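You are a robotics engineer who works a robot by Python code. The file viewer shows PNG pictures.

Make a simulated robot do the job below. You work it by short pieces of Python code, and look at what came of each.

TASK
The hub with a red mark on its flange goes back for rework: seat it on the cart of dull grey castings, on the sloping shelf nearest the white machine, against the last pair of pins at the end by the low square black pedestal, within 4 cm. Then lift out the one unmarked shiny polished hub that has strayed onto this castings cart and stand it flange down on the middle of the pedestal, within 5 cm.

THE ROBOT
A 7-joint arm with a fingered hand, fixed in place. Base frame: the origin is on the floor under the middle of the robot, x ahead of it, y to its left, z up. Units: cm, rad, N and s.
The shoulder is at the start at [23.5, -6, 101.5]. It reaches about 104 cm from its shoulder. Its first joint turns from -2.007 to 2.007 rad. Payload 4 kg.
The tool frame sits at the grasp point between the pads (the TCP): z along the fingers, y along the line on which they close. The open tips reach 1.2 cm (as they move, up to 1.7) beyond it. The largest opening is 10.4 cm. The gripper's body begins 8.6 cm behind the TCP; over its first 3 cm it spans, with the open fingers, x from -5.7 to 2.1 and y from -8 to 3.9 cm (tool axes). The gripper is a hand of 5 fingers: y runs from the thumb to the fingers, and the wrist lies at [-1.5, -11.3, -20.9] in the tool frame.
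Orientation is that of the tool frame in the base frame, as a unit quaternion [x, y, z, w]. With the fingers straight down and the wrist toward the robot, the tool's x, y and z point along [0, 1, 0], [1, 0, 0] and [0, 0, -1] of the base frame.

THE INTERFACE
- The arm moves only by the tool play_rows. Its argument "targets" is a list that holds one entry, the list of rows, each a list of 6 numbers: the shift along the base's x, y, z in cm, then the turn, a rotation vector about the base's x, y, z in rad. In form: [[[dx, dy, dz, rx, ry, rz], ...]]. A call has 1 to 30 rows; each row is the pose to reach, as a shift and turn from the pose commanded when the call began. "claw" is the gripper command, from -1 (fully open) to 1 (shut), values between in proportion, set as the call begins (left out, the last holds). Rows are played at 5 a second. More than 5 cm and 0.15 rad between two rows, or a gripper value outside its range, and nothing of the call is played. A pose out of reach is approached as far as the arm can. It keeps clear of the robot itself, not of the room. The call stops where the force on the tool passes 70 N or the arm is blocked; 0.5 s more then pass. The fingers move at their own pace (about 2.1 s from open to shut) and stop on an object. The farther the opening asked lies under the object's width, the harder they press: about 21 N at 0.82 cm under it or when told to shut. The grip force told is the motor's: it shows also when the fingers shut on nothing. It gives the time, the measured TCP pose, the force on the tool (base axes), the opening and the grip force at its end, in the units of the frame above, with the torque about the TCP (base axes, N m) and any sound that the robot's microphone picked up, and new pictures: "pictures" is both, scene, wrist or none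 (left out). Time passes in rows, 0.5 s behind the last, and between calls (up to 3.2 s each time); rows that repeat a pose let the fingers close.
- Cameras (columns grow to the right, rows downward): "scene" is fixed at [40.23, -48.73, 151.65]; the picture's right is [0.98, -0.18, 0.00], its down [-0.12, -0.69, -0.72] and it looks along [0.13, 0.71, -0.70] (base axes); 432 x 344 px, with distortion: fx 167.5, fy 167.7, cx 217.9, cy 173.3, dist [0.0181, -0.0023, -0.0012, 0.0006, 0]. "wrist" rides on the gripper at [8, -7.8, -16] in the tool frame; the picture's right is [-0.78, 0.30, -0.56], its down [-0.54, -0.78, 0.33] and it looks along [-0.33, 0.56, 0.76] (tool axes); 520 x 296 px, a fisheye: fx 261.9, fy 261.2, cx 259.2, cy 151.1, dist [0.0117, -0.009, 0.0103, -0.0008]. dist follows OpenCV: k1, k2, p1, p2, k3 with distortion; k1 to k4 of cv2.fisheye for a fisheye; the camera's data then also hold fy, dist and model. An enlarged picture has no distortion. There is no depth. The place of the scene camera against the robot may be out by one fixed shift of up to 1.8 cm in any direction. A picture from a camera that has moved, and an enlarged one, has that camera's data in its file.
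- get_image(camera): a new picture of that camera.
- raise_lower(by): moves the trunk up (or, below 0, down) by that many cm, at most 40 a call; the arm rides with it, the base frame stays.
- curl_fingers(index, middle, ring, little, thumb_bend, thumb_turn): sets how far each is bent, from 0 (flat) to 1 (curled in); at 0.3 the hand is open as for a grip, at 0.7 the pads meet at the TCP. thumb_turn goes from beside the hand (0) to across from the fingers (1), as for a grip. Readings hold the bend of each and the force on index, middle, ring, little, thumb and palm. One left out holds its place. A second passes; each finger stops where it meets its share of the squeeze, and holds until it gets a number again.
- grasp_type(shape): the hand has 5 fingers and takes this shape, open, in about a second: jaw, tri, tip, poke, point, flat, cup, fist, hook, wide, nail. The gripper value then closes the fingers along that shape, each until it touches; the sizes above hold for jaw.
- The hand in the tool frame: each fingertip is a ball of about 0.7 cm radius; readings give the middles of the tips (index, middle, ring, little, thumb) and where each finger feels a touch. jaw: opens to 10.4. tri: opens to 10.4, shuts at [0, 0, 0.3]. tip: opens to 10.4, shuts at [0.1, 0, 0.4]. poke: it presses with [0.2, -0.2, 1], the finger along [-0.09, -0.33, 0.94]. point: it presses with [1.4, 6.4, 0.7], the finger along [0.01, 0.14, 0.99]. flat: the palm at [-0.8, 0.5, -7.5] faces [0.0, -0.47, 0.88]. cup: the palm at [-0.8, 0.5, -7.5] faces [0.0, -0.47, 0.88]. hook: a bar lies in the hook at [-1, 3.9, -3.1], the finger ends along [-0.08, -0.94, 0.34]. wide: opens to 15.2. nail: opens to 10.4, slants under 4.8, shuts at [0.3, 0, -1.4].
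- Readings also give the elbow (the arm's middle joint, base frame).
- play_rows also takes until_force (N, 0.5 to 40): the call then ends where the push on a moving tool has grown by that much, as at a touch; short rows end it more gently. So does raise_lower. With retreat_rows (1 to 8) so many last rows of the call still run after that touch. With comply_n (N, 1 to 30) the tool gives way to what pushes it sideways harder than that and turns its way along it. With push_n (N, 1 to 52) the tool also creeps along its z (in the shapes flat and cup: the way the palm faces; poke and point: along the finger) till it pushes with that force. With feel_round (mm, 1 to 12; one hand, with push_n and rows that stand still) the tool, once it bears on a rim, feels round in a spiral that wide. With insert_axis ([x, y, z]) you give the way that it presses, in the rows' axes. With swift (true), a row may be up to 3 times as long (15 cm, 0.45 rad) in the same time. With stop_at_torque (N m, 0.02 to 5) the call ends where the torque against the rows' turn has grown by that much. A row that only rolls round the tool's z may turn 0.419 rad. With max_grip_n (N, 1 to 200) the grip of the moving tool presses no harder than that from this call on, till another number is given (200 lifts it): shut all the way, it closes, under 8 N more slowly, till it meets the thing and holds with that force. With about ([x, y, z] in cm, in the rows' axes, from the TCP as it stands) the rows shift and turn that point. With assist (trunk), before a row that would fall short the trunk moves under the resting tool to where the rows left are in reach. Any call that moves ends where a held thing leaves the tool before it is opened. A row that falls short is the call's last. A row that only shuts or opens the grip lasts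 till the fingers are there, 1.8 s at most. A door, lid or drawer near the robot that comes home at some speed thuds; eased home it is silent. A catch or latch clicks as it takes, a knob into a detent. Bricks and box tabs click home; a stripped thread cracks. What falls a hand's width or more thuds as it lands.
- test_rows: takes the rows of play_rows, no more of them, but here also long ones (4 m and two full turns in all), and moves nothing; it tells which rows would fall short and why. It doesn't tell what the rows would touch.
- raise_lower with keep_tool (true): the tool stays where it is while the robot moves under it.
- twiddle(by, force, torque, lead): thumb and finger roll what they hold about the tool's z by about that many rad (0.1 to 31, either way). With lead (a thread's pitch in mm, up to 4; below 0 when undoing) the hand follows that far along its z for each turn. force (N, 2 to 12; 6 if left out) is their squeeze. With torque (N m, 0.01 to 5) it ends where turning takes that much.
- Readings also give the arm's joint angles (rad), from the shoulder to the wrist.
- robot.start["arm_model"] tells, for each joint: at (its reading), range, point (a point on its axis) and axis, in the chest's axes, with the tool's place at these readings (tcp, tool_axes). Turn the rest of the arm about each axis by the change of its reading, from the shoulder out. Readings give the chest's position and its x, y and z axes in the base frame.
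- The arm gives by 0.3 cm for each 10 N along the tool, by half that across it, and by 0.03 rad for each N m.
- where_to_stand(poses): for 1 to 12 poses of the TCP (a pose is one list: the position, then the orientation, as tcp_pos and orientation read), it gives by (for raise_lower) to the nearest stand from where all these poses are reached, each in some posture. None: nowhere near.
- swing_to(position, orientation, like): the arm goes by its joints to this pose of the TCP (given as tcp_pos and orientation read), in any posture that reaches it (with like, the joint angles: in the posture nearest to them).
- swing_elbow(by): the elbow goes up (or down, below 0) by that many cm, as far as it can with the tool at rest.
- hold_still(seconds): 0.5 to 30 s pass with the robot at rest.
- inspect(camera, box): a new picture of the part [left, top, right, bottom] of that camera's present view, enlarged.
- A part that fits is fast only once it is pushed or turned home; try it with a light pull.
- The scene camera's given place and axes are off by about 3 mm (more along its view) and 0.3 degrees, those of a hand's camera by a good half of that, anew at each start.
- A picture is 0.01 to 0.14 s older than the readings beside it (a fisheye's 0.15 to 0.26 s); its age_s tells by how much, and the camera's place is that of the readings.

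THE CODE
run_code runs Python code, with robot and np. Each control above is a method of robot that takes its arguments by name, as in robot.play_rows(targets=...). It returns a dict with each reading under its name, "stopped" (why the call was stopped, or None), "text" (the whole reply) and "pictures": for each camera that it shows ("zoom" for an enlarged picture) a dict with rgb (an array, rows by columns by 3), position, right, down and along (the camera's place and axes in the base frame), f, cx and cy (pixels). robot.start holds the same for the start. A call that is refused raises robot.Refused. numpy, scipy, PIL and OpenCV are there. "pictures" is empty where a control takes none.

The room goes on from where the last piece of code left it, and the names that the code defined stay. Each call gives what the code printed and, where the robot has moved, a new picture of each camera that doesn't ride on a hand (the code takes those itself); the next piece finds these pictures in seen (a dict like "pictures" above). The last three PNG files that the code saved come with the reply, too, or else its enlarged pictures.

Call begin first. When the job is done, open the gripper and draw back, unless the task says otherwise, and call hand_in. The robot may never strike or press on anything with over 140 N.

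Request:
begin()

```text
The code runs in /workdir/runs/start0.
time_s: 0.0
tcp_pos: [43.27, 36.21, 115.38]
orientation: [0.707, 0.707, -0.001, 0.0]
wrist_force: [0.5, 0.3, 0.5]
wrist_torque: [-0.03, -0.03, 0.0]
grip_width: 10.38
grasp_force: 0.1
shape: jaw
bend: [0.3, 0.3, 0.3, 0.3, 0.3, 0.97]
finger forces: [0.0, 0.1, 0.0, 0.0, 0.1, 0.1]
fingertips: [[0.61, 5.88, 0.29], [-1.08, 5.91, 0.36], [-2.79, 5.9, 0.06], [-4.22, 5.66, -1.92], [0.0, -5.82, 0.23]]
joint angles: [-1.056, 0.014, 0.319, 1.862, 2.456, -1.211, -1.536]
elbow: [24.78, -1.68, 143.67]
trunk travel left (down, up): [-55.0, 36.0]
chest position: [23.72, -0.07, 101.46]
chest axes: [[1.0, 0.0004, -0.0007], [-0.0004, 1.0, -0.0003], [0.0007, 0.0003, 1.0]]
at 0 s; pictures: scene
```

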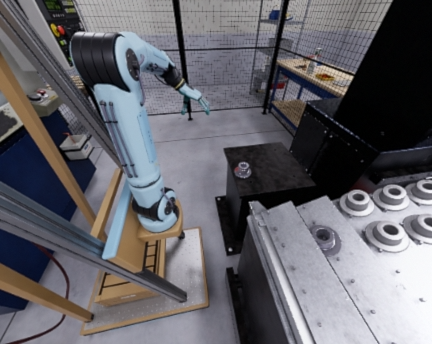

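```python
import json
print({k:(v if k not in('pictures',) else list(v)) for k,v in robot.start.items() if k!='text'})
from PIL import Image
def save(p,name,s=1):
    im=Image.fromarray(p['rgb'])
    if s!=1: im=im.resize((int(im.width*s),int(im.height*s)),Image.LANCZOS)
    im.save(name)
r=robot.get_image(camera='scene'); save(r['pictures']['scene'],'a.png',3)
print({k:v for k,v in r['pictures']['scene'].items() if k!='rgb'})
r=robot.get_image(camera='wrist'); save(r['pictures']['wrist'],'b.png',2)
print({k:v for k,v in r['pictures']['wrist'].items() if k!='rgb'})
r=robot.inspect(camera='scene',box=[216,130,432,344]); save(r['pictures']['zoom'],'c.png')
print({k:v for k,v in r['pictures']['zoom'].items() if k!='rgb'}, r['pictures']['zoom']['rgb'].shape)
```

```text
{'stopped': None, 'time_s': 0.0, 'tcp_pos': [43.27, 36.21, 115.38], 'orientation': [0.707, 0.707, -0.001, 0.0], 'wrist_force': [0.5, 0.3, 0.5], 'wrist_torque': [-0.03, -0.03, 0.0], 'grip_width': 10.38, 'grasp_force': 0.1, 'shape': 'jaw', 'bend': [0.3, 0.3, 0.3, 0.3, 0.3, 0.97], 'finger forces': [0.0, 0.1, 0.0, 0.0, 0.1, 0.1], 'fingertips': [[0.61, 5.88, 0.29], [-1.08, 5.91, 0.36], [-2.79, 5.9, 0.06], [-4.22, 5.66, -1.92], [0.0, -5.82, 0.23]], 'joint angles': [-1.056, 0.014, 0.319, 1.862, 2.456, -1.211, -1.536], 'elbow': [24.78, -1.68, 143.67], 'trunk travel left (down, up)': [-55.0, 36.0], 'chest position': [23.72, -0.07, 101.46], 'chest axes': [[1.0, 0.0004, -0.0007], [-0.0004, 1.0, -0.0003], [0.0007, 0.0003, 1.0]], 'pictures': ['scene', 'wrist'], 'arm_model': {'at': [-1.05627, 0.01379, 0.3187, 1.86314, 2.45498, -1.21178, -1.53519], 'range': [[-1.95477, 1.95477], [-0.31416, 2.70526], [-2.56563, 2.56563], [0.03491, 2.56563], [-2.86234, 2.86234], [-2.00713, 2.00713], [-3.00197, 3.00197]], 'point': [[-0.06, -6.02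, -9.95], [-0.07, -6.03, 0.05], [0.01, -5.88, 12.77], [0.97, -1.61, 42.4], [3.44, 10.83, 42.6], [8.16, 34.76, 34.93], [12.37, 34.76, 29.34]], 'axis': [[0.0007, 0.0003, -1.0], [-0.8705, 0.4921, -0.0004], [0.0061, 0.0117, 0.9999], [-0.9809, 0.1947, 0.0037], [0.1846, 0.9358, -0.3002], [0.7979, 0.0357, 0.6017], [0.6021, 0.0006, -0.7984]], 'slides': [False, False, False, False, False, False, False], 'tcp': [19.51, 36.27, 14.01], 'tool_axes': [[-0.0005, 1.0, 0.0004], [1.0, 0.0005, 0.0004], [0.0004, 0.0004, -1.0]]}}
{'position': array([ 40.23, -48.73, 151.65]), 'right': array([ 0.9841, -0.1776,  0.    ]), 'down': array([-0.1238, -0.6861, -0.7169]), 'along': array([ 0.1273,  0.7055, -0.6972]), 'f': 167.5, 'cx': 217.9, 'cy': 173.3, 'fy': 167.7, 'dist': array([ 0.0181, -0.0023, -0.0012,  0.0006,  0.    ]), 'model': 'radial', 'age_s': 0.041}
{'position': array([ 35.47,  44.59, 131.4 ]), 'right': array([ 0.2984, -0.7756,  0.5563]), 'down': array([-0.7762, -0.5364, -0.3314]), 'along': array([ 0.5555, -0.3329, -0.762 ]), 'f': 261.9, 'cx': 259.2, 'cy': 151.1, 'fy': 261.2, 'dist': array([ 0.0117, -0.009 ,  0.0103, -0.0008]), 'model': 'fisheye', 'age_s': 0.218}
{'position': array([ 40.23, -48.73, 151.65]), 'right': array([ 0.9841, -0.1776,  0.    ]), 'down': array([-0.1238, -0.6861, -0.7169]), 'along': array([ 0.1273,  0.7055, -0.6972]), 'f': 271.6, 'cx': 84.6, 'cy': 69.9, 'age_s': 0.041} (343, 432, 3)
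at 0 s; pictures: a.png, b.png, c.png
```

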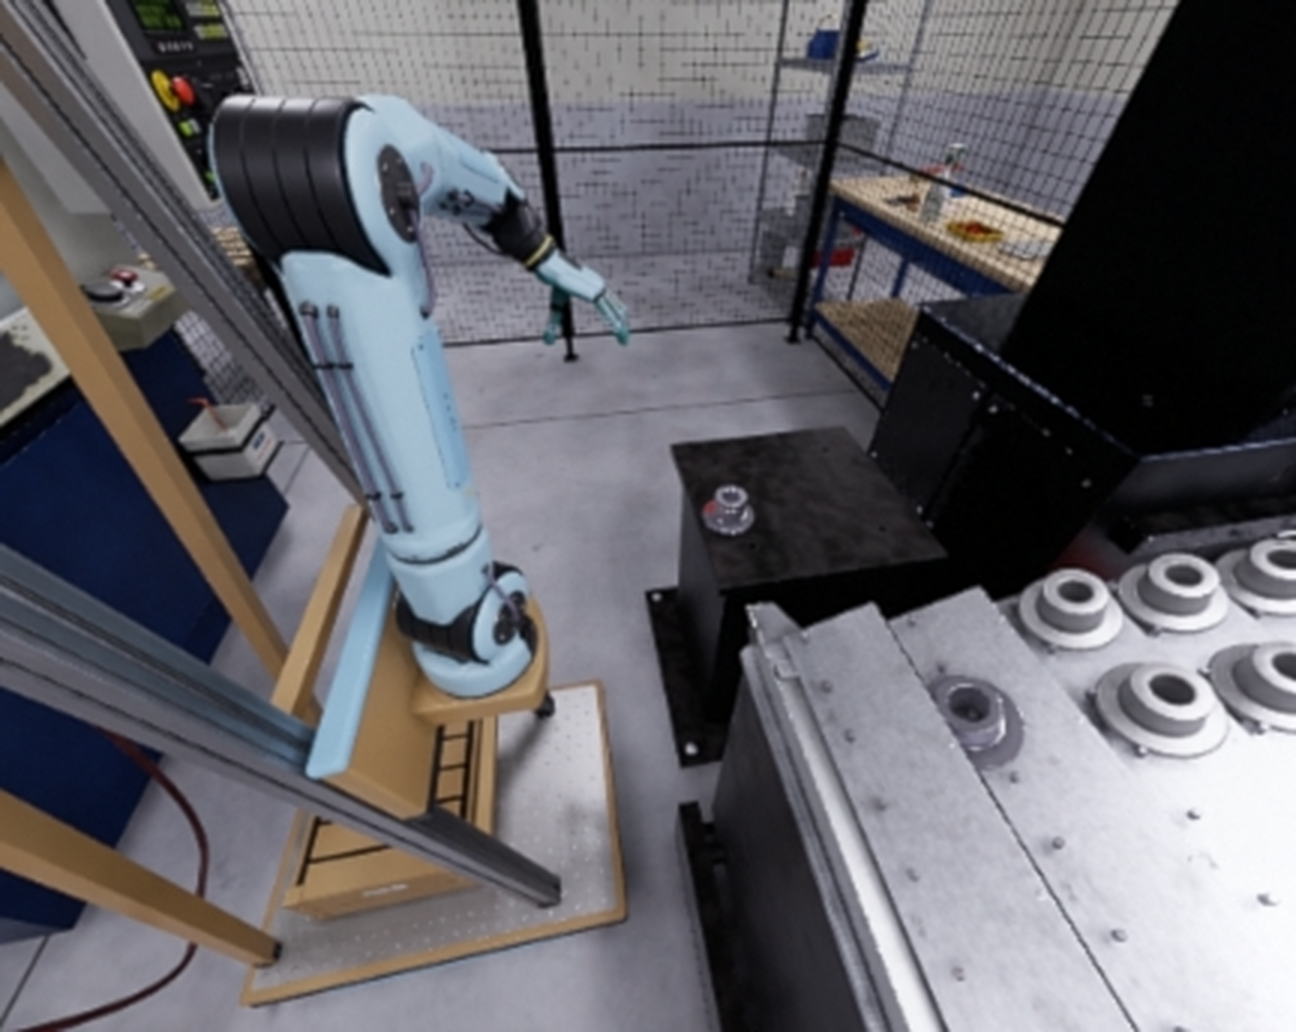

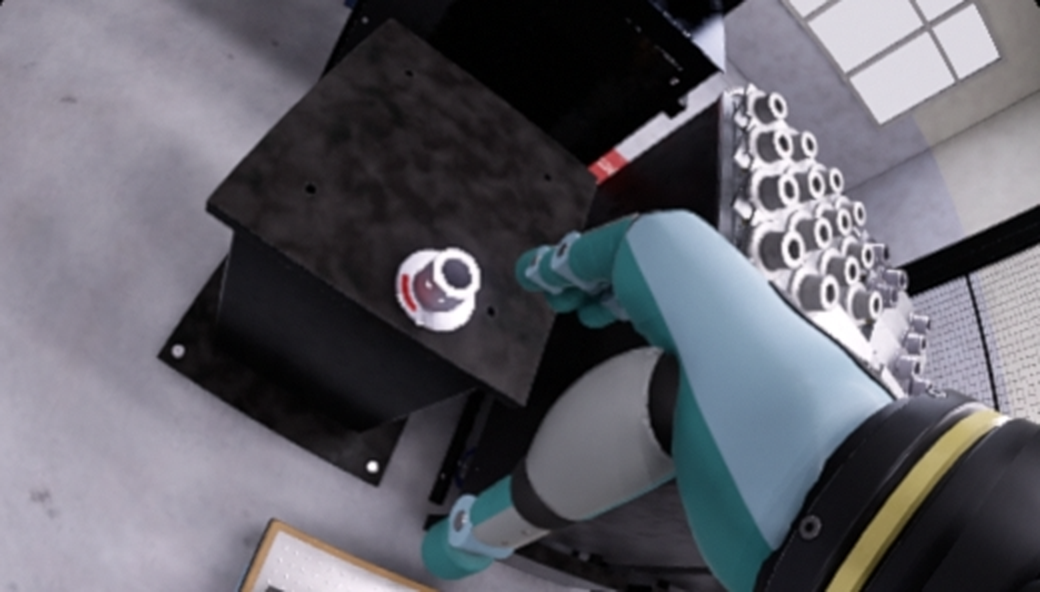

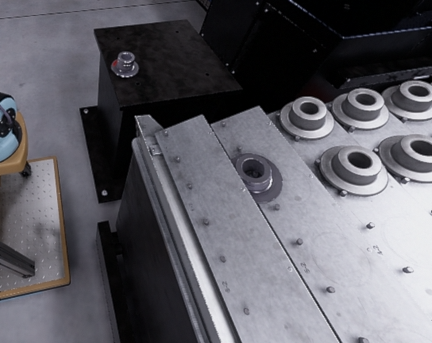

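```python
def zoom(cam,box,name,s=2):
    r=robot.inspect(camera=cam,box=box); p=r['pictures']['zoom']; save(p,name,s); return p
z1=zoom('scene',[240,185,340,265],'a.png',2.5)
z2=zoom('scene',[215,135,315,215],'b.png',2.5)
z3=zoom('scene',[260,240,390,344],'c.png',2.5)
```

```text
at 0 s; pictures: a.png, b.png, c.png
```

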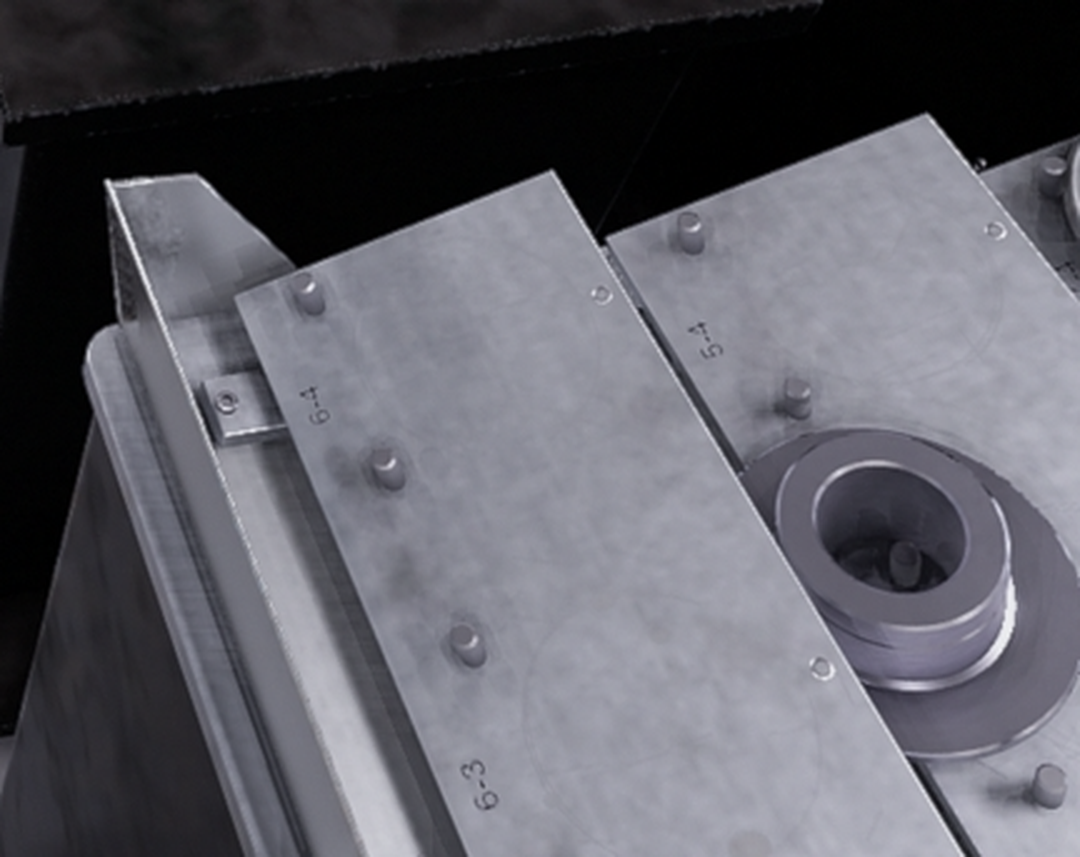

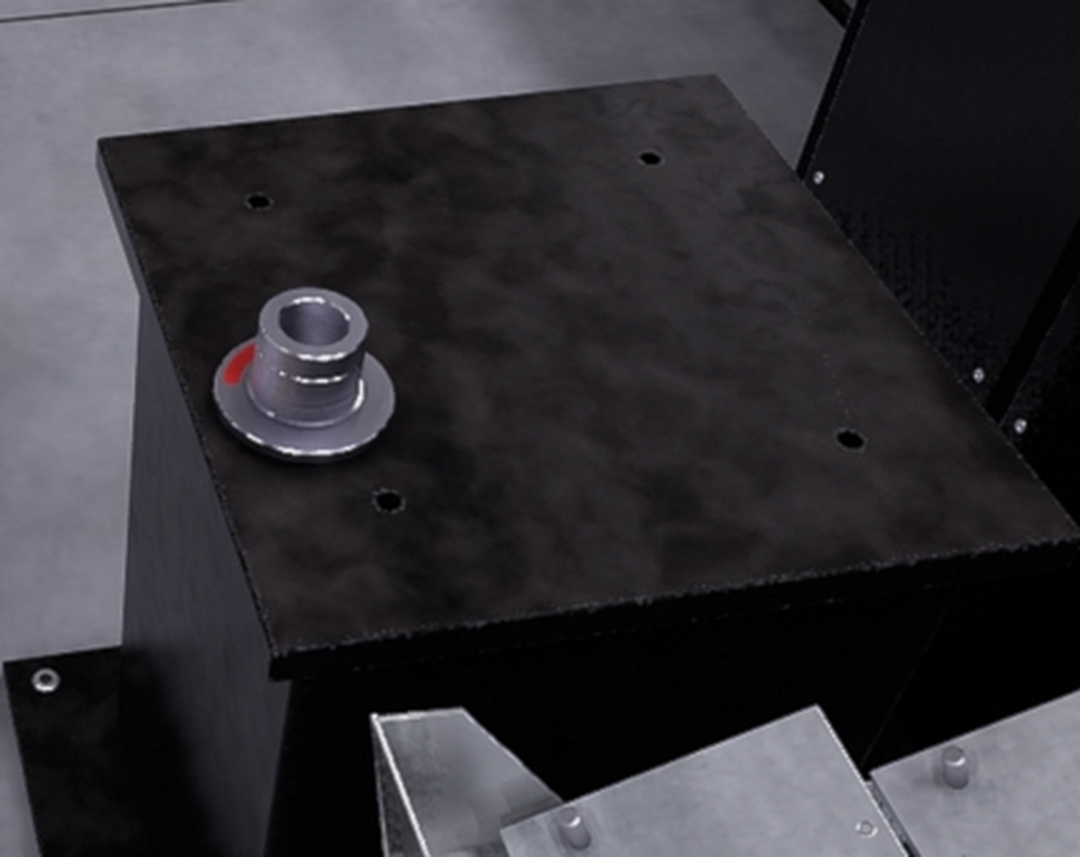

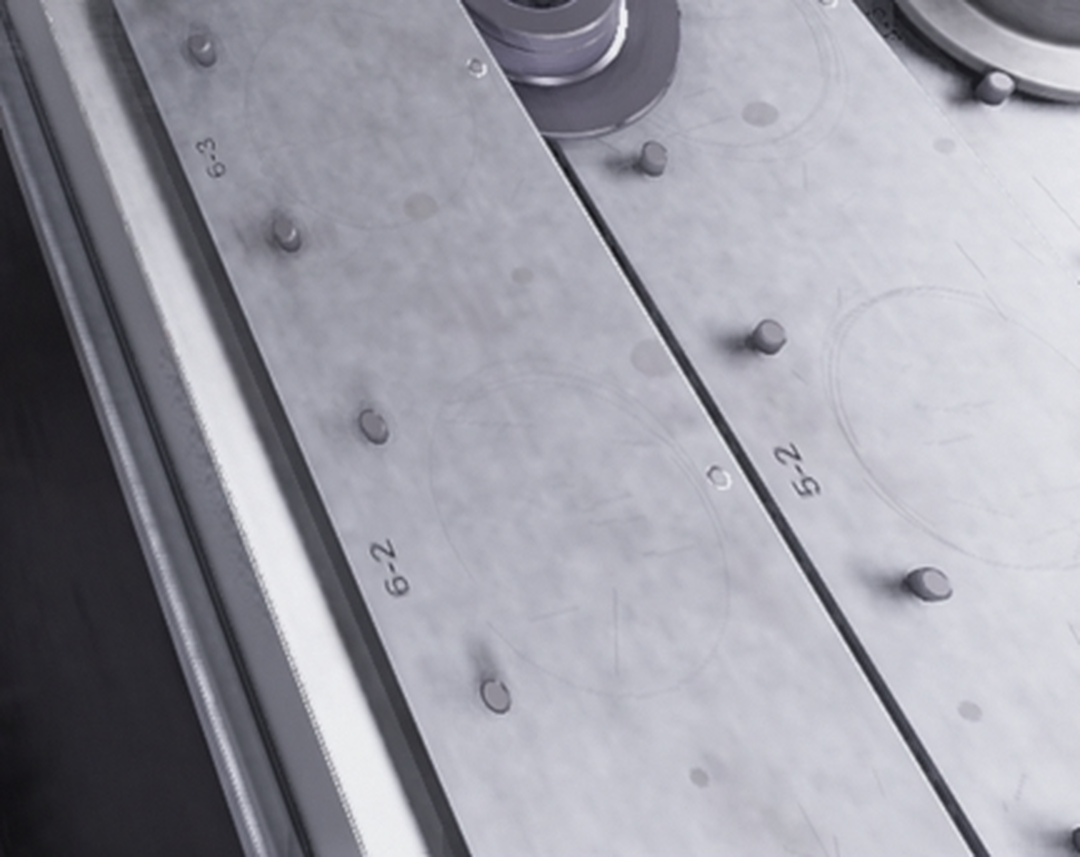

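```python
import cv2
from scipy.spatial.transform import Rotation as Rot
np.set_printoptions(precision=2,suppress=True,linewidth=150)
def ray(p,u,v,s=1):
    # pixel of the picture as saved at scale s
    u=(u+0.5)/s-0.5; v=(v+0.5)/s-0.5
    fy=p.get('fy',p['f'])
    K=np.array([[p['f'],0,p['cx']],[0,fy,p['cy']],[0,0,1.]])
    pt=np.array([[[u,v]]],float)
    if p.get('model')=='fisheye':
        x,y=cv2.fisheye.undistortPoints(pt,K,np.array(p['dist'],float))[0,0]
    elif p.get('model')=='radial':
        x,y=cv2.undistortPoints(pt,K,np.array(p['dist'],float))[0,0]
    else: x,y=(u-p['cx'])/p['f'],(v-p['cy'])/fy
    d=np.array(p['along'])+x*np.array(p['right'])+y*np.array(p['down'])
    return np.array(p['position'],float),d/np.linalg.norm(d)
def proj(p,P,s=1):
    P=np.atleast_2d(np.array(P,float))-np.array(p['position'])
    c=np.stack([P@p['right'],P@p['down'],P@p['along']],1)
    fy=p.get('fy',p['f'])
    K=np.array([[p['f'],0,p['cx']],[0,fy,p['cy']],[0,0,1.]])
    if p.get('model')=='fisheye':
        uv=cv2.fisheye.projectPoints(c[None],np.zeros(3),np.zeros(3),K,np.array(p['dist'],float))[0].reshape(-1,2)
    else:
        uv=cv2.projectPoints(c,np.zeros(3),np.zeros(3),K,np.array(p.get('dist',np.zeros(5)),float))[0].reshape(-1,2)
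    return (uv+0.5)*s-0.5
def tri(*rays):
    A=np.zeros((3,3));b=np.zeros(3)
    for o,d in rays:
        M=np.eye(3)-np.outer(d,d);A+=M;b+=M@o
    P=np.linalg.solve(A,b)
    return P,[round(float(np.linalg.norm(np.cross(P-o,d))),2) for o,d in rays]
def onz(r,z):
    o,d=r; return o+d*(z-o[2])/d[2]
w0=robot.get_image(camera='wrist')['pictures']['wrist']
w1=zoom('wrist',[90,0,310,215],'a.png',2.5)
print(w1['rgb'].shape)
for a,b in [((258,202),(311,189)),((650,158),(409,73)),((850,439),(547,177)),((388,501),(491,312)),((98,140),(207,205)),((716,74),(391,19)),((272,657),(526,402)),((313,323),(456,272))]:
    print(tri(ray(z2,*a,2.5),ray(w0,*b,2)))
```

```text
(520, 520, 3)
(array([75.31, 52.57, 70.46]), [0.41, 0.41])
(array([106.07,  52.69,  70.56]), [0.55, 0.55])
(array([105.89,  21.88,  70.71]), [0.48, 0.48])
(array([75.06, 21.7 , 70.75]), [0.33, 0.33])
(array([65.05, 62.46, 70.07]), [0.08, 0.08])
(array([116.01,  62.48,  70.48]), [0.48, 0.48])
(array([65.19, 11.47, 70.67]), [0.67, 0.67])
(array([72.29, 30.86, 77.9 ]), [0.44, 0.44])
at 0 s; pictures: a.png
```

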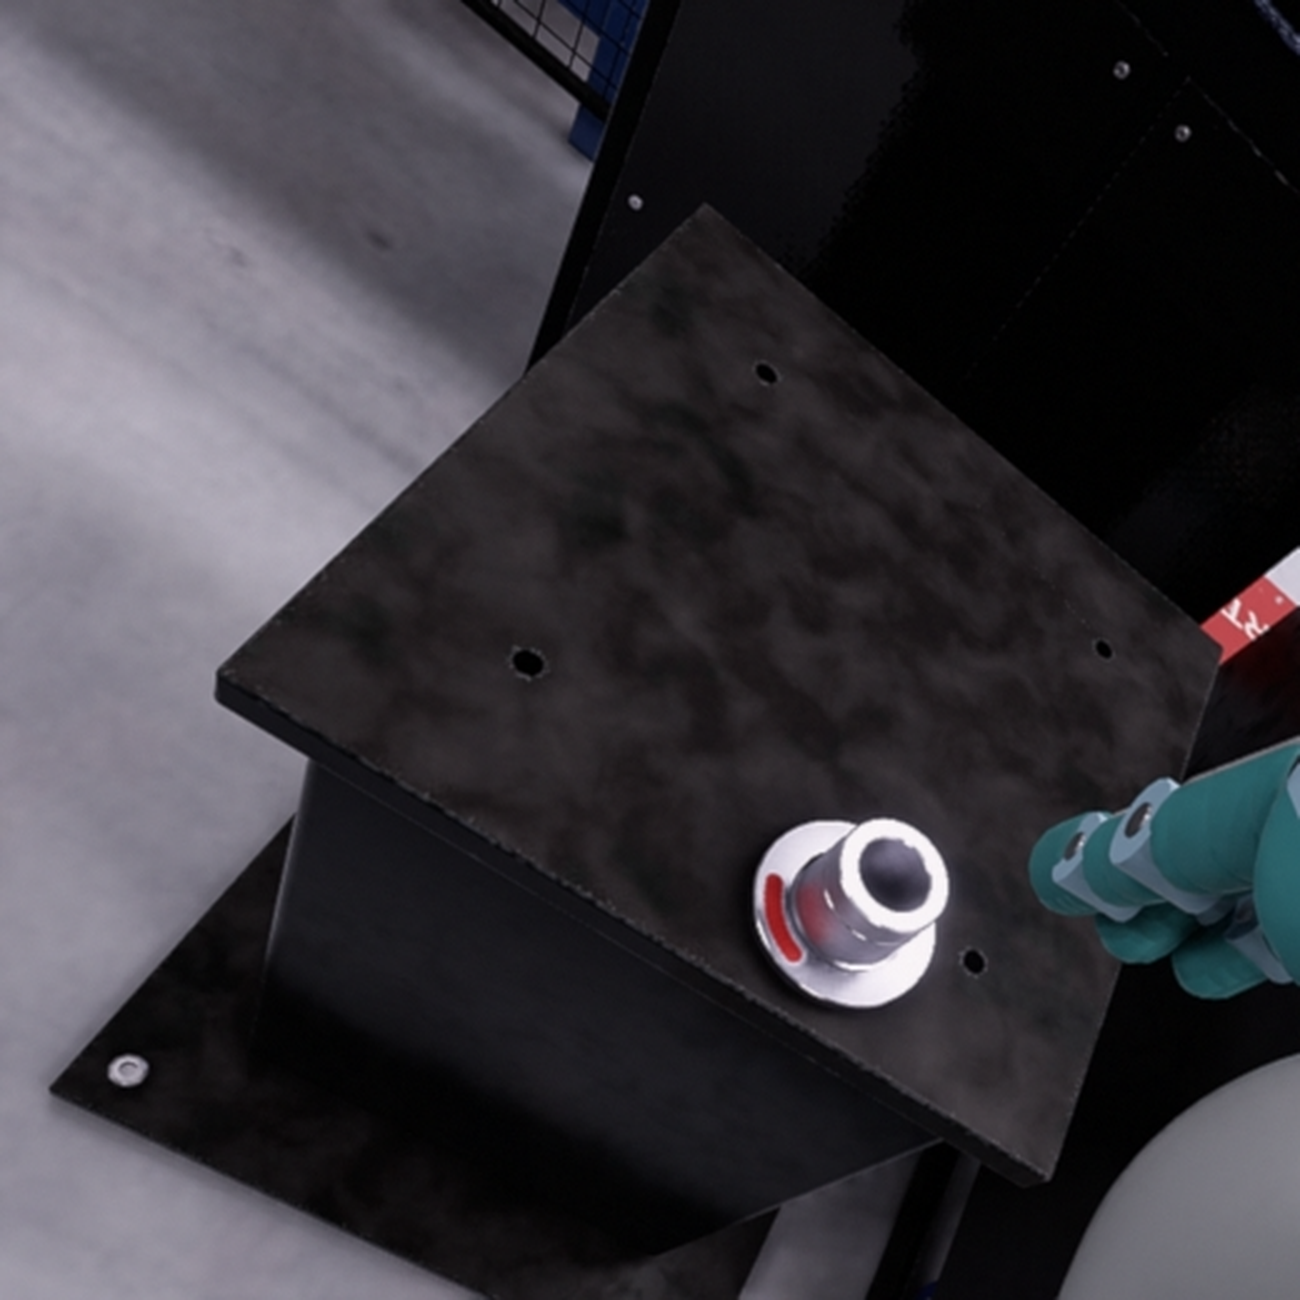

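```python
s0=robot.get_image(camera='scene')['pictures']['scene']
for a,b in [((1075,593),(825,291)),((1075,593),(793,246)),((1185,575),(793,246)),((1185,575),(787,188)),((1172,690),(825,291)),((1172,690),(872,303))]:
    print(tri(ray(s0,*a,3),ray(w0,*b,2)))
for z in (85,90,95,100,105):
    print(z,[onz(ray(z1,*a,2.5),z) for a in [(310,295),(388,468),(552,172),(890,520)]])
w2=zoom('wrist',[330,30,520,220],'a.png',2.5)
z4=zoom('scene',[0,0,130,130],'b.png',2.5)
```

```text
(array([ 96.59, -20.46, 101.68]), [0.87, 0.87])
(array([104.81, -16.5 ,  96.69]), [0.78, 0.78])
(array([112.04, -20.05,  98.12]), [3.76, 3.76])
(array([121.85, -16.45,  96.54]), [0.51, 0.51])
(array([105.19, -30.77,  95.99]), [0.41, 0.41])
(array([ 98.25, -32.55, 104.  ]), [1.98, 1.98])
85 [array([ 70.5 , -10.72,  85.  ]), array([ 70.46, -18.77,  85.  ]), array([83.79, -6.56, 85.  ]), array([ 88.69, -24.25,  85.  ])]
90 [array([ 68.23, -13.57,  90.  ]), array([ 68.19, -21.01,  90.  ]), array([80.52, -9.73, 90.  ]), array([ 85.06, -26.09,  90.  ])]
95 [array([ 65.96, -16.42,  95.  ]), array([ 65.92, -23.26,  95.  ]), array([ 77.26, -12.89,  95.  ]), array([ 81.42, -27.92,  95.  ])]
100 [array([ 63.69, -19.27, 100.  ]), array([ 63.66, -25.51, 100.  ]), array([ 73.99, -16.05, 100.  ]), array([ 77.78, -29.76, 100.  ])]
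105 [array([ 61.42, -22.12, 105.  ]), array([ 61.39, -27.76, 105.  ]), array([ 70.72, -19.22, 105.  ]), array([ 74.15, -31.6 , 105.  ])]
at 0 s; pictures: a.png, b.png
```

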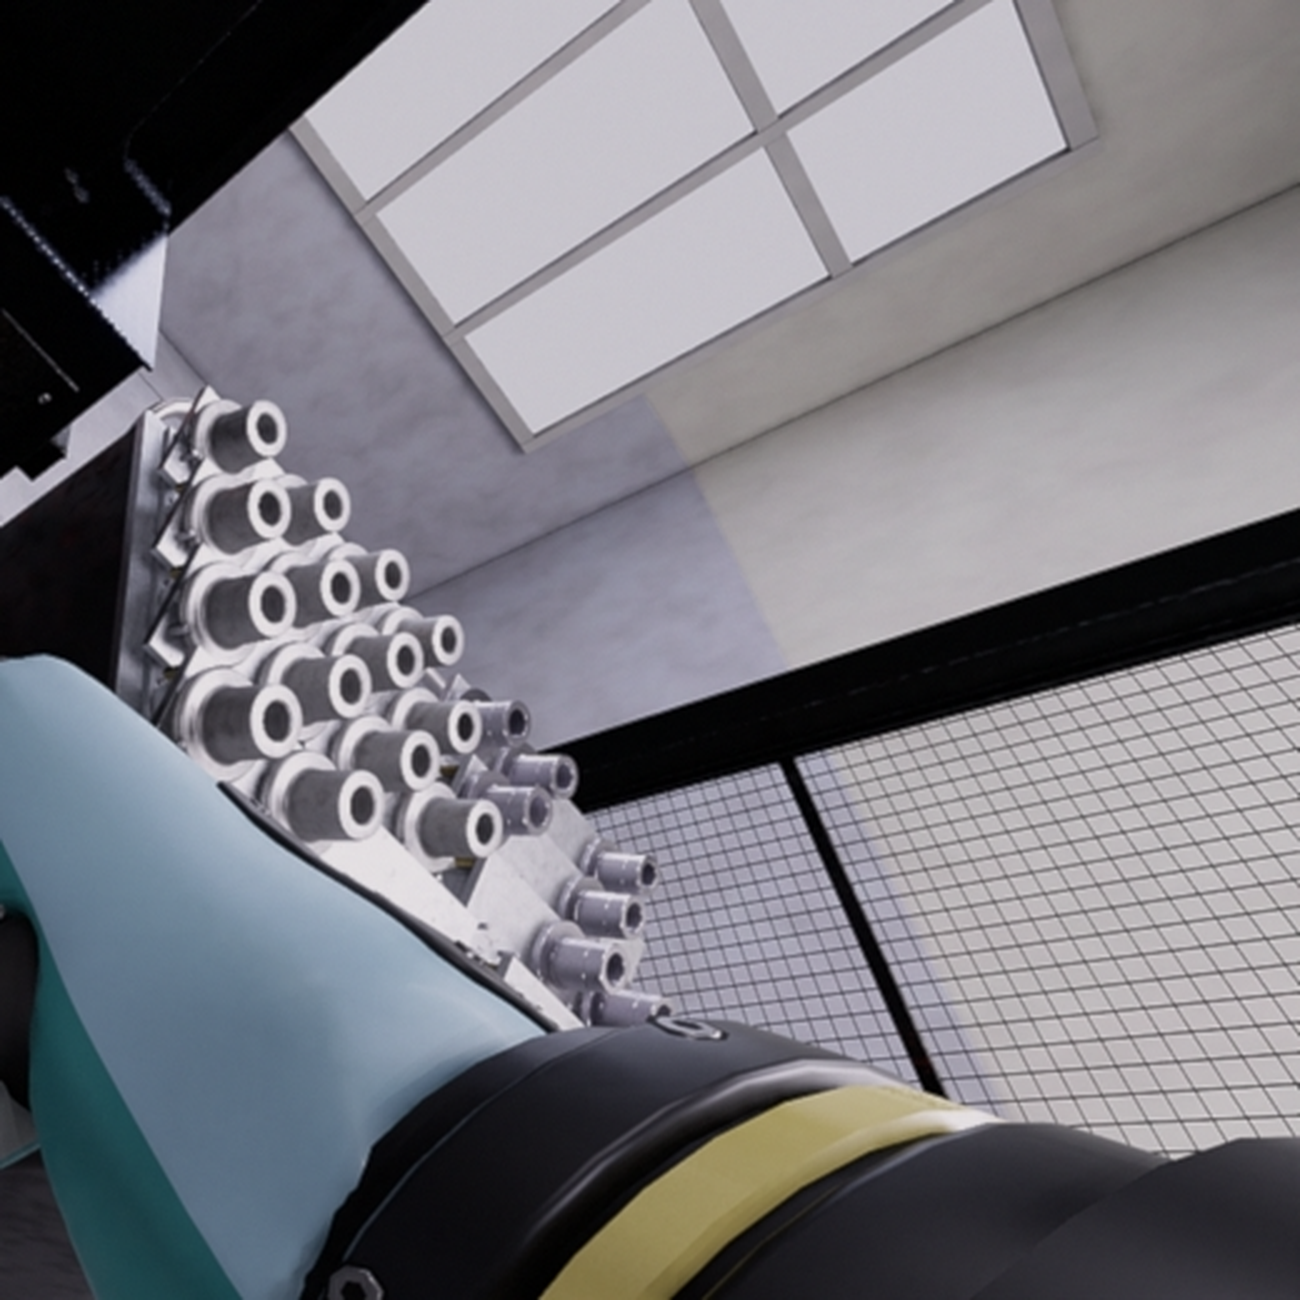

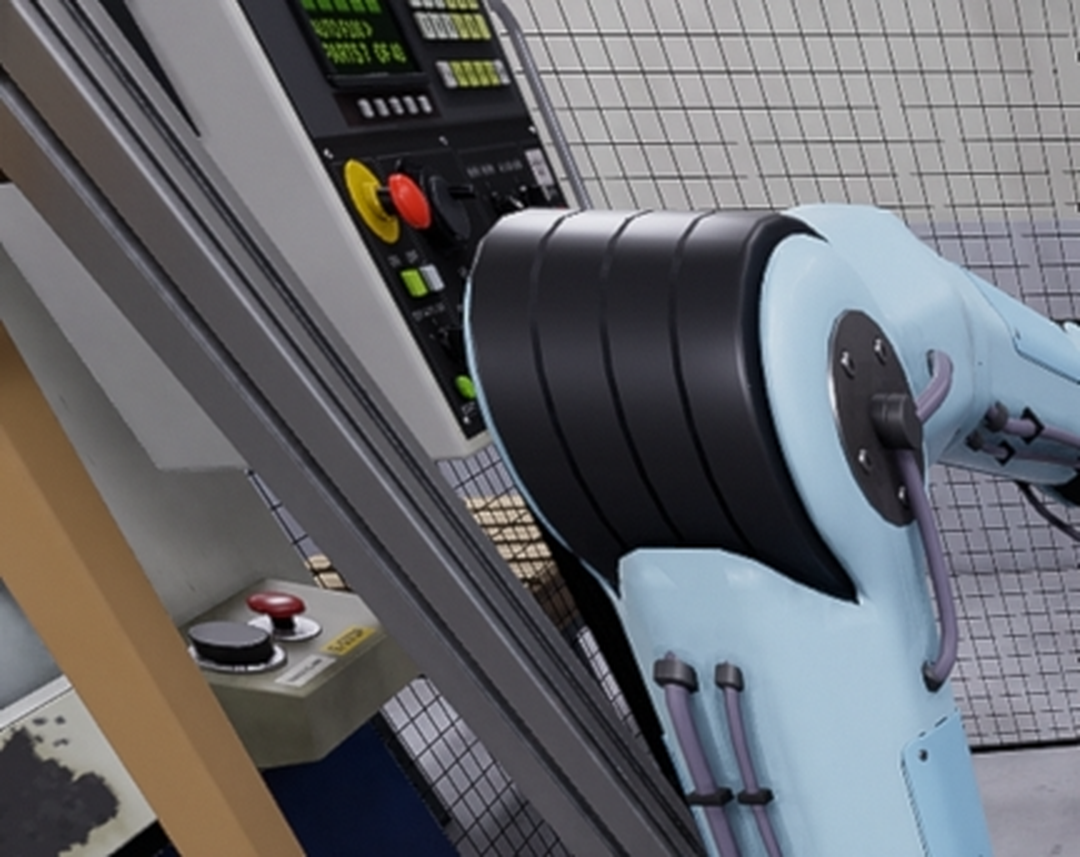

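```python
last=robot.hold_still(seconds=0.5)
def st(r,full=False):
    global last
    last=r
    keys=['stopped','time_s','tcp_pos','orientation','wrist_force','wrist_torque','grip_width','grasp_force','joint angles','elbow']
    if full: print(r['text'])
    else: print(' | '.join(f"{k}: {r.get(k)}" for k in keys), r.get('sound',''))
    return r
def pose():
    return np.array(last['tcp_pos'],float),Rot.from_quat(last['orientation'])
def rows_to(P,R=None,step=3.0,rstep=0.1,hold=0):
    p0,R0=pose()
    d=np.array(P,float)-p0
    rv=np.zeros(3) if R is None else (R*R0.inv()).as_rotvec()
    n=int(max(1,np.ceil(np.linalg.norm(d)/step),np.ceil(np.linalg.norm(rv)/rstep)))
    rows=[list(map(float,np.r_[d,rv]*(i+1)/n)) for i in range(n)]
    return rows+[rows[-1]]*hold
def go(P,R=None,step=3.0,rstep=0.1,hold=0,full=False,**kw):
    while True:
        rows=rows_to(P,R,step,rstep,hold)
        r=robot.play_rows(targets=[rows[:30]],**kw); st(r,full)
        if len(rows)<=30 or r['stopped']: return r
def test(P,R=None):
    r=robot.test_rows(targets=[rows_to(P,R,5,0.15)[:30]]); print(r['text']); return r
R0=Rot.from_matrix(np.array([[0,1,0],[1,0,0],[0,0,-1.]]).T)
test([65,-10,120],R0)
test([65,-30,118],R0)
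```

```text
every row is in reach
fingertips at the last pose, as now bent (base frame): [[70.7, -9.3, 119.7], [70.8, -11.0, 119.6], [70.8, -12.7, 120.0], [70.6, -14.2, 121.9], [59.0, -9.9, 119.8]]
every row is in reach
fingertips at the last pose, as now bent (base frame): [[70.7, -29.3, 117.7], [70.8, -31.0, 117.6], [70.8, -32.7, 118.0], [70.6, -34.2, 119.9], [59.0, -29.9, 117.8]]
at 1 s; pictures: scene
```

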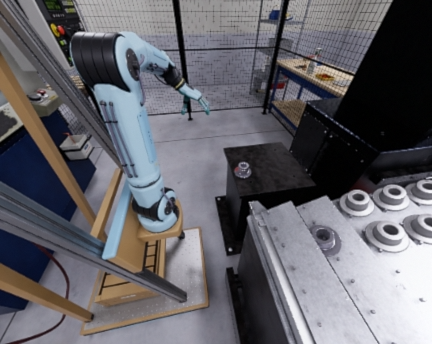

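```python
go([68,10,118],R0)
wa=robot.get_image(camera='wrist')['pictures']['wrist']; save(wa,'a.png',2.5)
go([66,-25,114],R0)
wb=robot.get_image(camera='wrist')['pictures']['wrist']; save(wb,'b.png',2.5)
```

```text
stopped: None | time_s: 4.3 | tcp_pos: [67.88, 10.05, 117.92] | orientation: [0.707, 0.707, -0.001, 0.0] | wrist_force: [0.8, -0.9, 0.5] | wrist_torque: [-0.02, 0.01, 0.0] | grip_width: 10.38 | grasp_force: 0.0 | joint angles: [-0.737, -0.136, -0.281, 1.941, 2.709, -0.778, -2.471] | elbow: [22.81, -8.41, 144.03] 
stopped: None | time_s: 6.2 | tcp_pos: [66.76, -11.62, 115.53] | orientation: [0.707, 0.707, 0.0, -0.001] | wrist_force: [0.4, -0.2, -0.7] | wrist_torque: [0.03, -0.02, -0.04] | grip_width: 10.38 | grasp_force: 0.1 | joint angles: [-0.785, -0.314, -0.787, 2.068, 2.834, -0.665, -3.012] | elbow: [18.24, -15.67, 142.75]
at 6 s; pictures: scene, a.png, b.png
```

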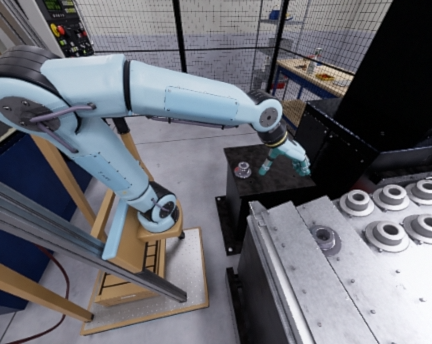

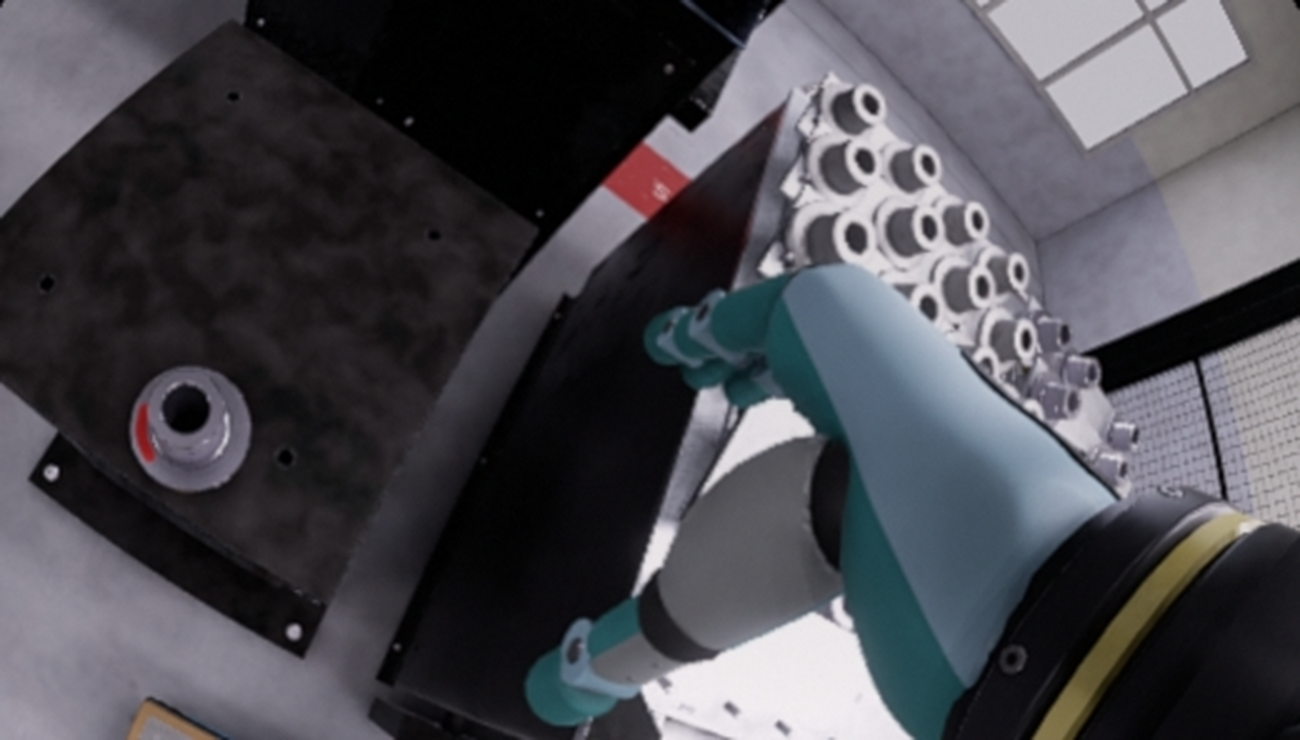

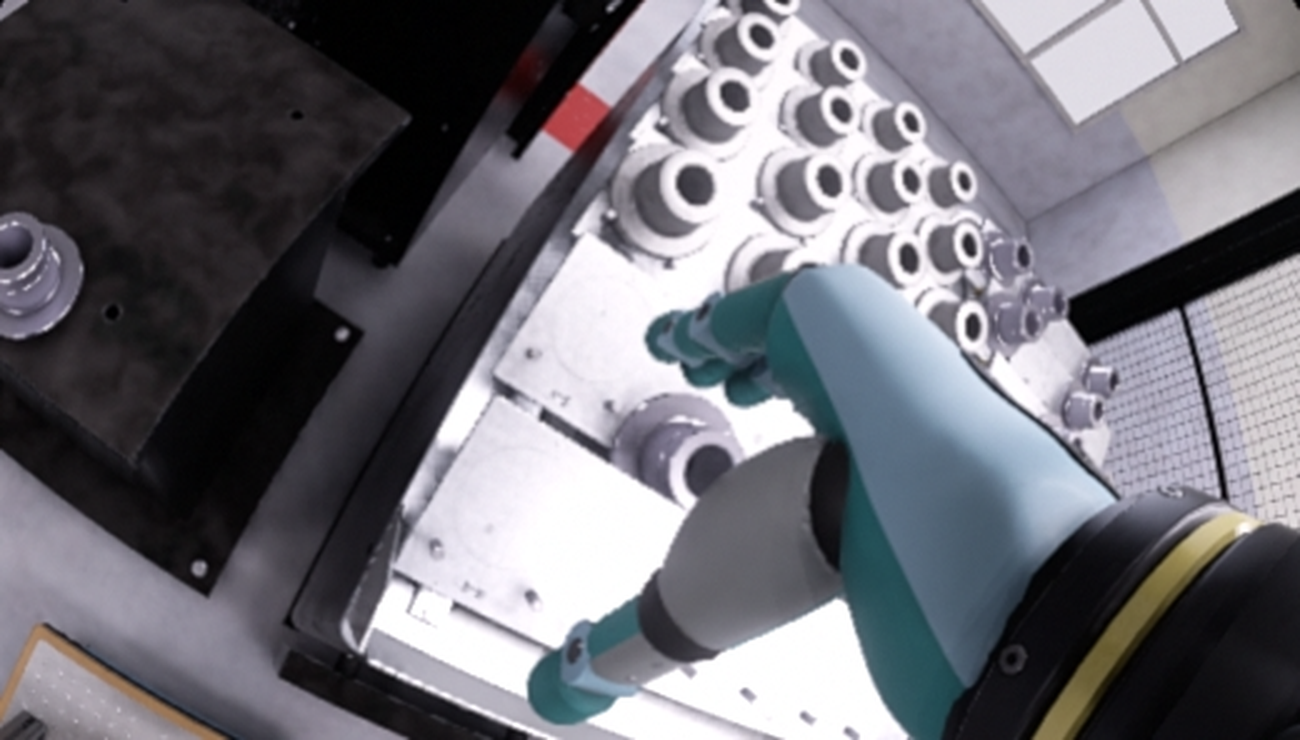

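```python
print(last['text'])
wb1=zoom('wrist',[140,130,310,296],'a.png',2.5)
wb2=zoom('wrist',[215,130,315,230],'b.png',2.5)
```

```text
time_s: 6.2
tcp_pos: [66.76, -11.62, 115.53]
orientation: [0.707, 0.707, 0.0, -0.001]
wrist_force: [0.4, -0.2, -0.7]
wrist_torque: [0.03, -0.02, -0.04]
grip_width: 10.38
grasp_force: 0.1
shape: jaw
bend: [0.3, 0.3, 0.3, 0.3, 0.3, 0.97]
finger forces: [0.0, 0.1, 0.0, 0.0, 0.1, 0.0]
fingertips: [[0.61, 5.88, 0.29], [-1.08, 5.91, 0.36], [-2.79, 5.9, 0.06], [-4.22, 5.66, -1.92], [0.0, -5.82, 0.23]]
joint angles: [-0.785, -0.314, -0.787, 2.068, 2.834, -0.665, -3.012]
elbow: [18.24, -15.67, 142.75]
out of reach, approached as far as the arm can: row 8 (row 8: joint 2, 5, 7 at its end (1 is at the shoulder); short by 1.7 cm and 0.0 rad)
joints allow a turn about the tool's z of: [2.618, 0.0]
trunk travel left (down, up): [-55.0, 36.0]
chest position: [23.55, -0.04, 101.44]
chest axes: [[1.0, 0.0001, -0.0007], [-0.0001, 1.0, 0.0004], [0.0007, -0.0004, 1.0]]
at 6 s; pictures: a.png, b.png
```

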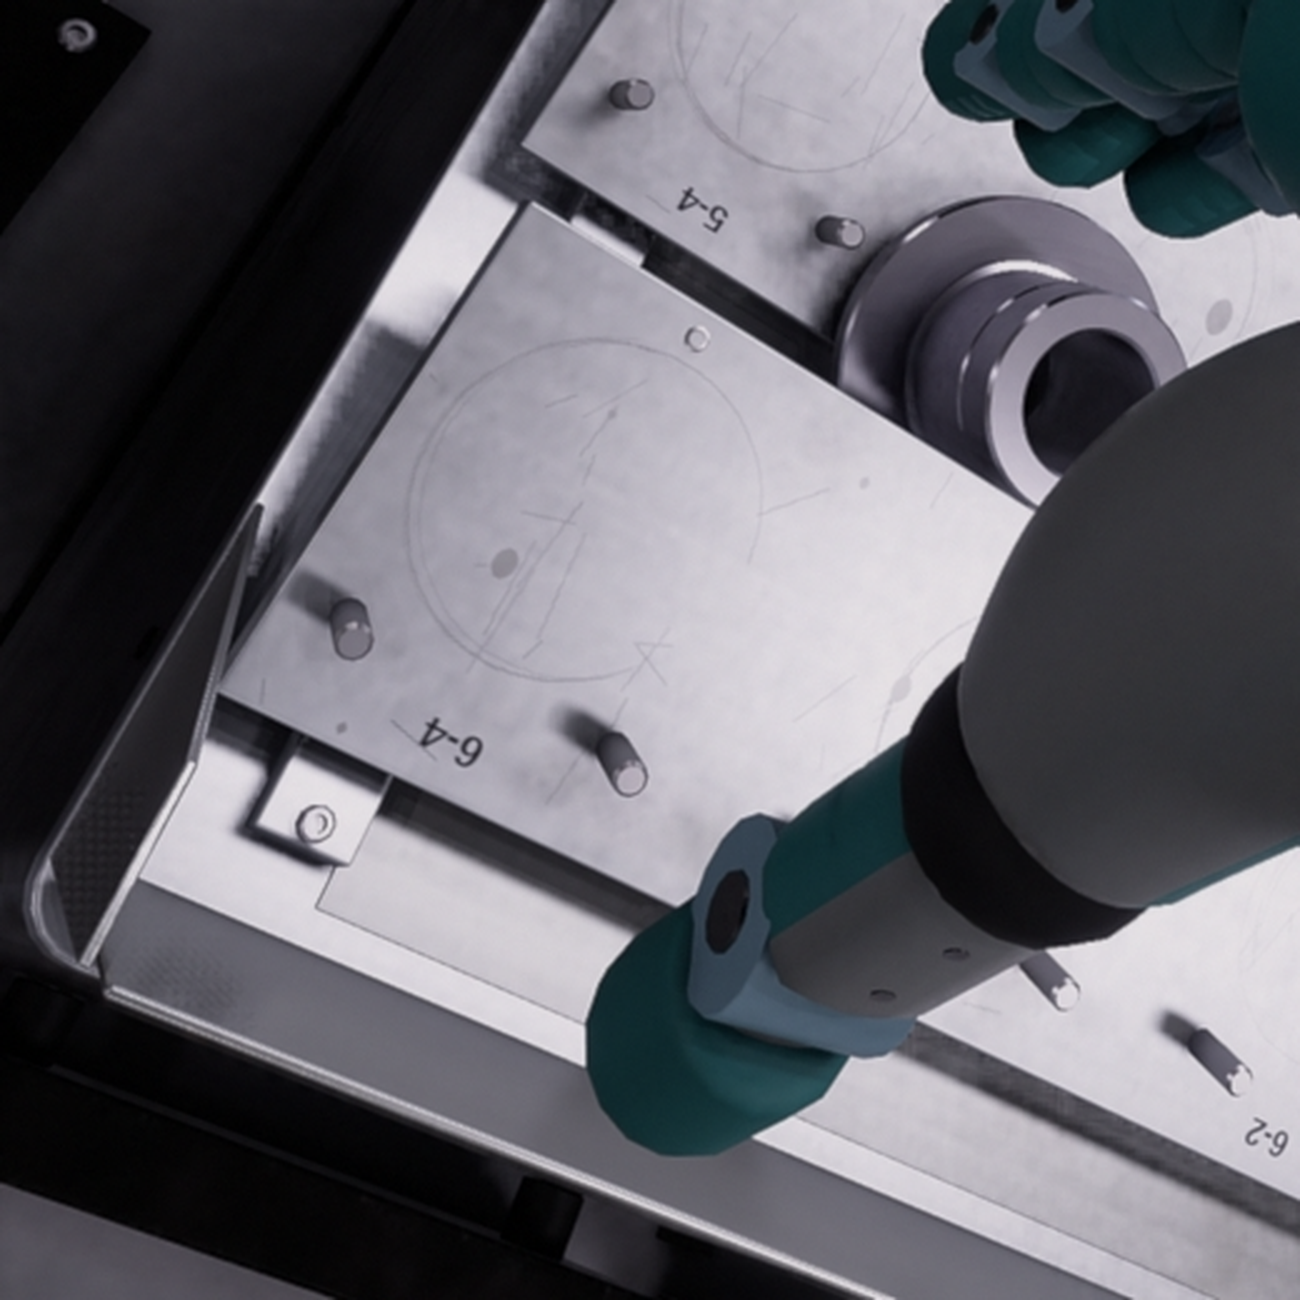

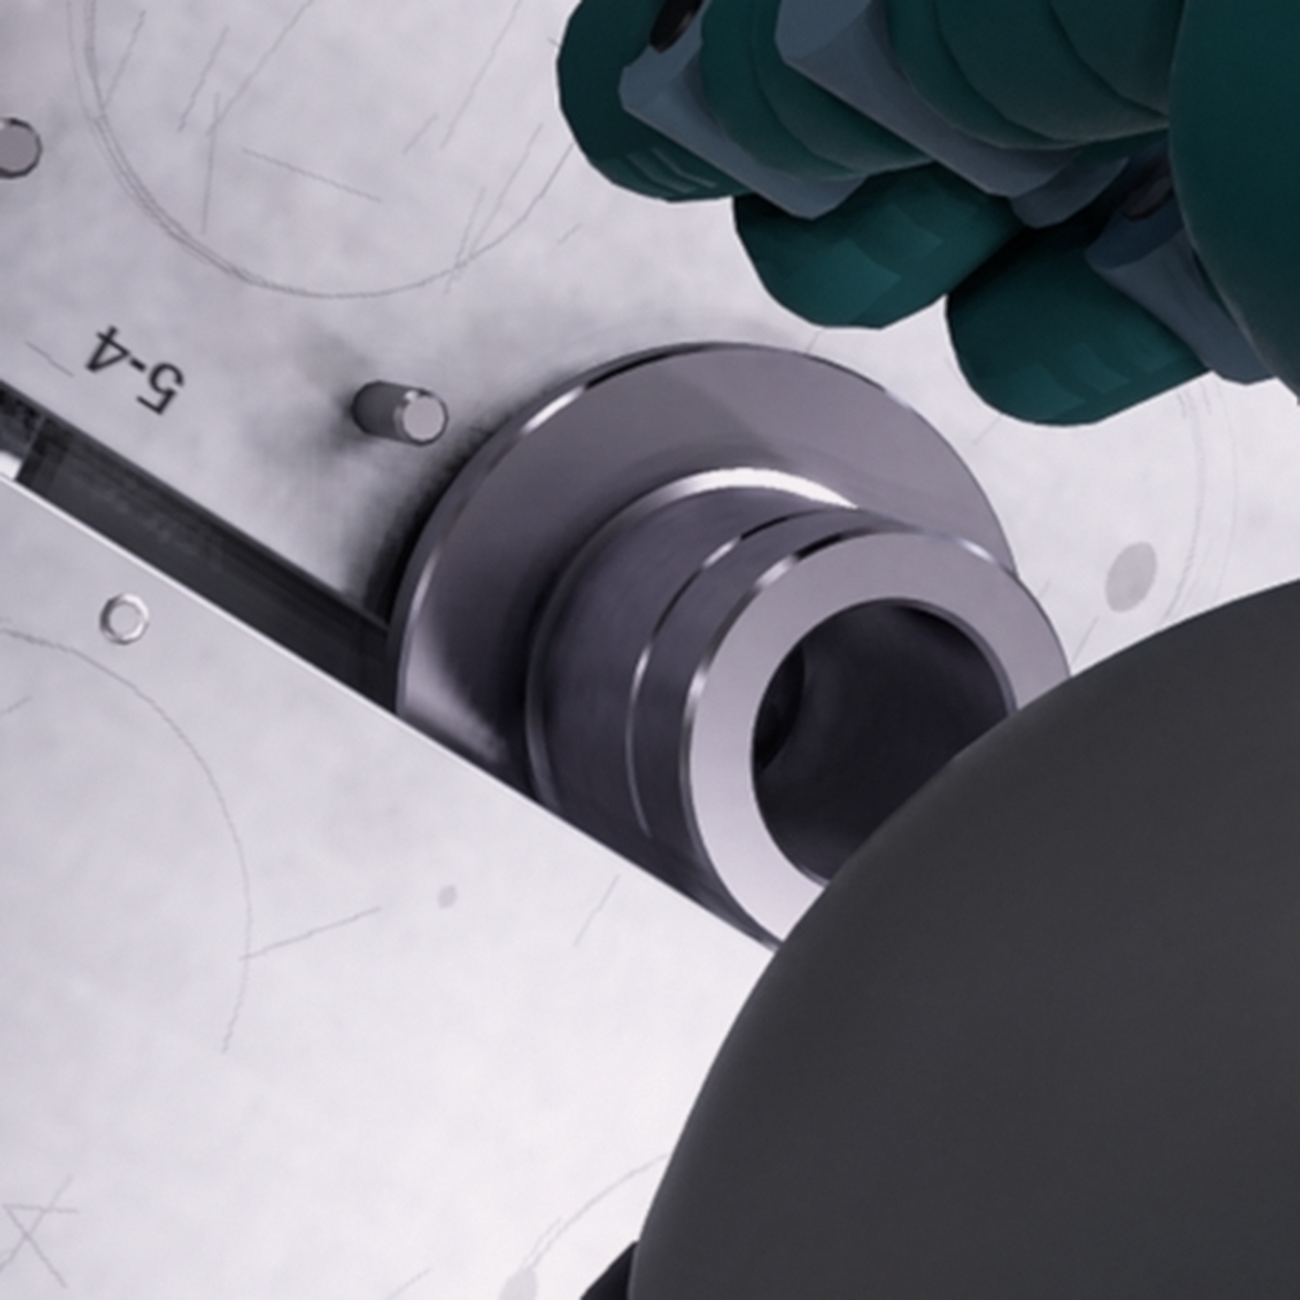

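```python
pairs={'p64a_top':((306,285),(353,641)),'p64b_top':((384,459),(629,777)),'s6_lowcorner':((235,297),(219,692)),'s6_upcorner':((552,171),(530,202)),'s6screw':((601,294),(697,338)),
's5_lowcorner':((607,240),(523,147)),'p54a_top':((689,221),(640,94)),'p54b_top':((797,388),(850,233)),'bolt':((226,402),(317,823)),'gusset':((107,182),(83,965)),'gusset2':((197,175),(192,764))}
T={}
for k,(a,b) in pairs.items():
    T[k]=tri(ray(z1,*a,2.5),ray(wb1,*b,2.5)); print(k,T[k])
print('stray top',tri(ray(z1,890,525,2.5),ray(wb2,885,745,2.5)))
print('red top',tri(ray(wa,186,408,2.5),ray(w0,456,272,2)),tri(ray(wa,186,408,2.5),ray(w0,456,272,2),ray(wb,14,243,2.5)))
for a,b in [((47,284),(311,189)),((233,97),(409,73)),((433,235),(547,177)),((286,457),(491,312))]:
    print(tri(ray(wa,*a,2.5),ray(w0,*b,2)))
```

```text
p64a_top (array([ 68.49, -12.57,  89.11]), [0.16, 0.16])
p64b_top (array([ 68.37, -20.36,  89.38]), [0.1, 0.1])
s6_lowcorner (array([ 66.7 , -10.85,  86.11]), [0.16, 0.16])
s6_upcorner (array([ 79.44, -10.76,  91.7 ]), [0.0, 0.0])
s6screw (array([ 78.57, -16.45,  91.65]), [0.04, 0.04])
s5_lowcorner (array([ 83.89, -10.84,  85.79]), [0.02, 0.02])
p54a_top (array([ 85.54, -12.53,  89.2 ]), [0.09, 0.09])
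p54b_top (array([ 85.47, -20.36,  89.26]), [0.09, 0.09])
bolt (array([ 65.09, -14.78,  84.86]), [0.13, 0.13])
gusset (array([60.25, -9.82, 94.4 ]), [0.22, 0.22])
gusset2 (array([64.03, -9.84, 93.93]), [0.17, 0.17])
stray top (array([ 82.25, -27.65,  93.85]), [0.08, 0.08])
red top (array([71.64, 31.18, 79.42]), [0.14, 0.14]) (array([71.82, 31.14, 79.08]), [0.21, 0.16, 0.12])
(array([74.43, 52.35, 72.4 ]), [0.09, 0.09])
(array([104.69,  52.53,  72.27]), [0.16, 0.16])
(array([104.52,  22.45,  72.42]), [0.08, 0.08])
(array([74.5 , 22.23, 72.18]), [0.01, 0.01])
at 6 s; pictures: none, as the robot has not moved
```

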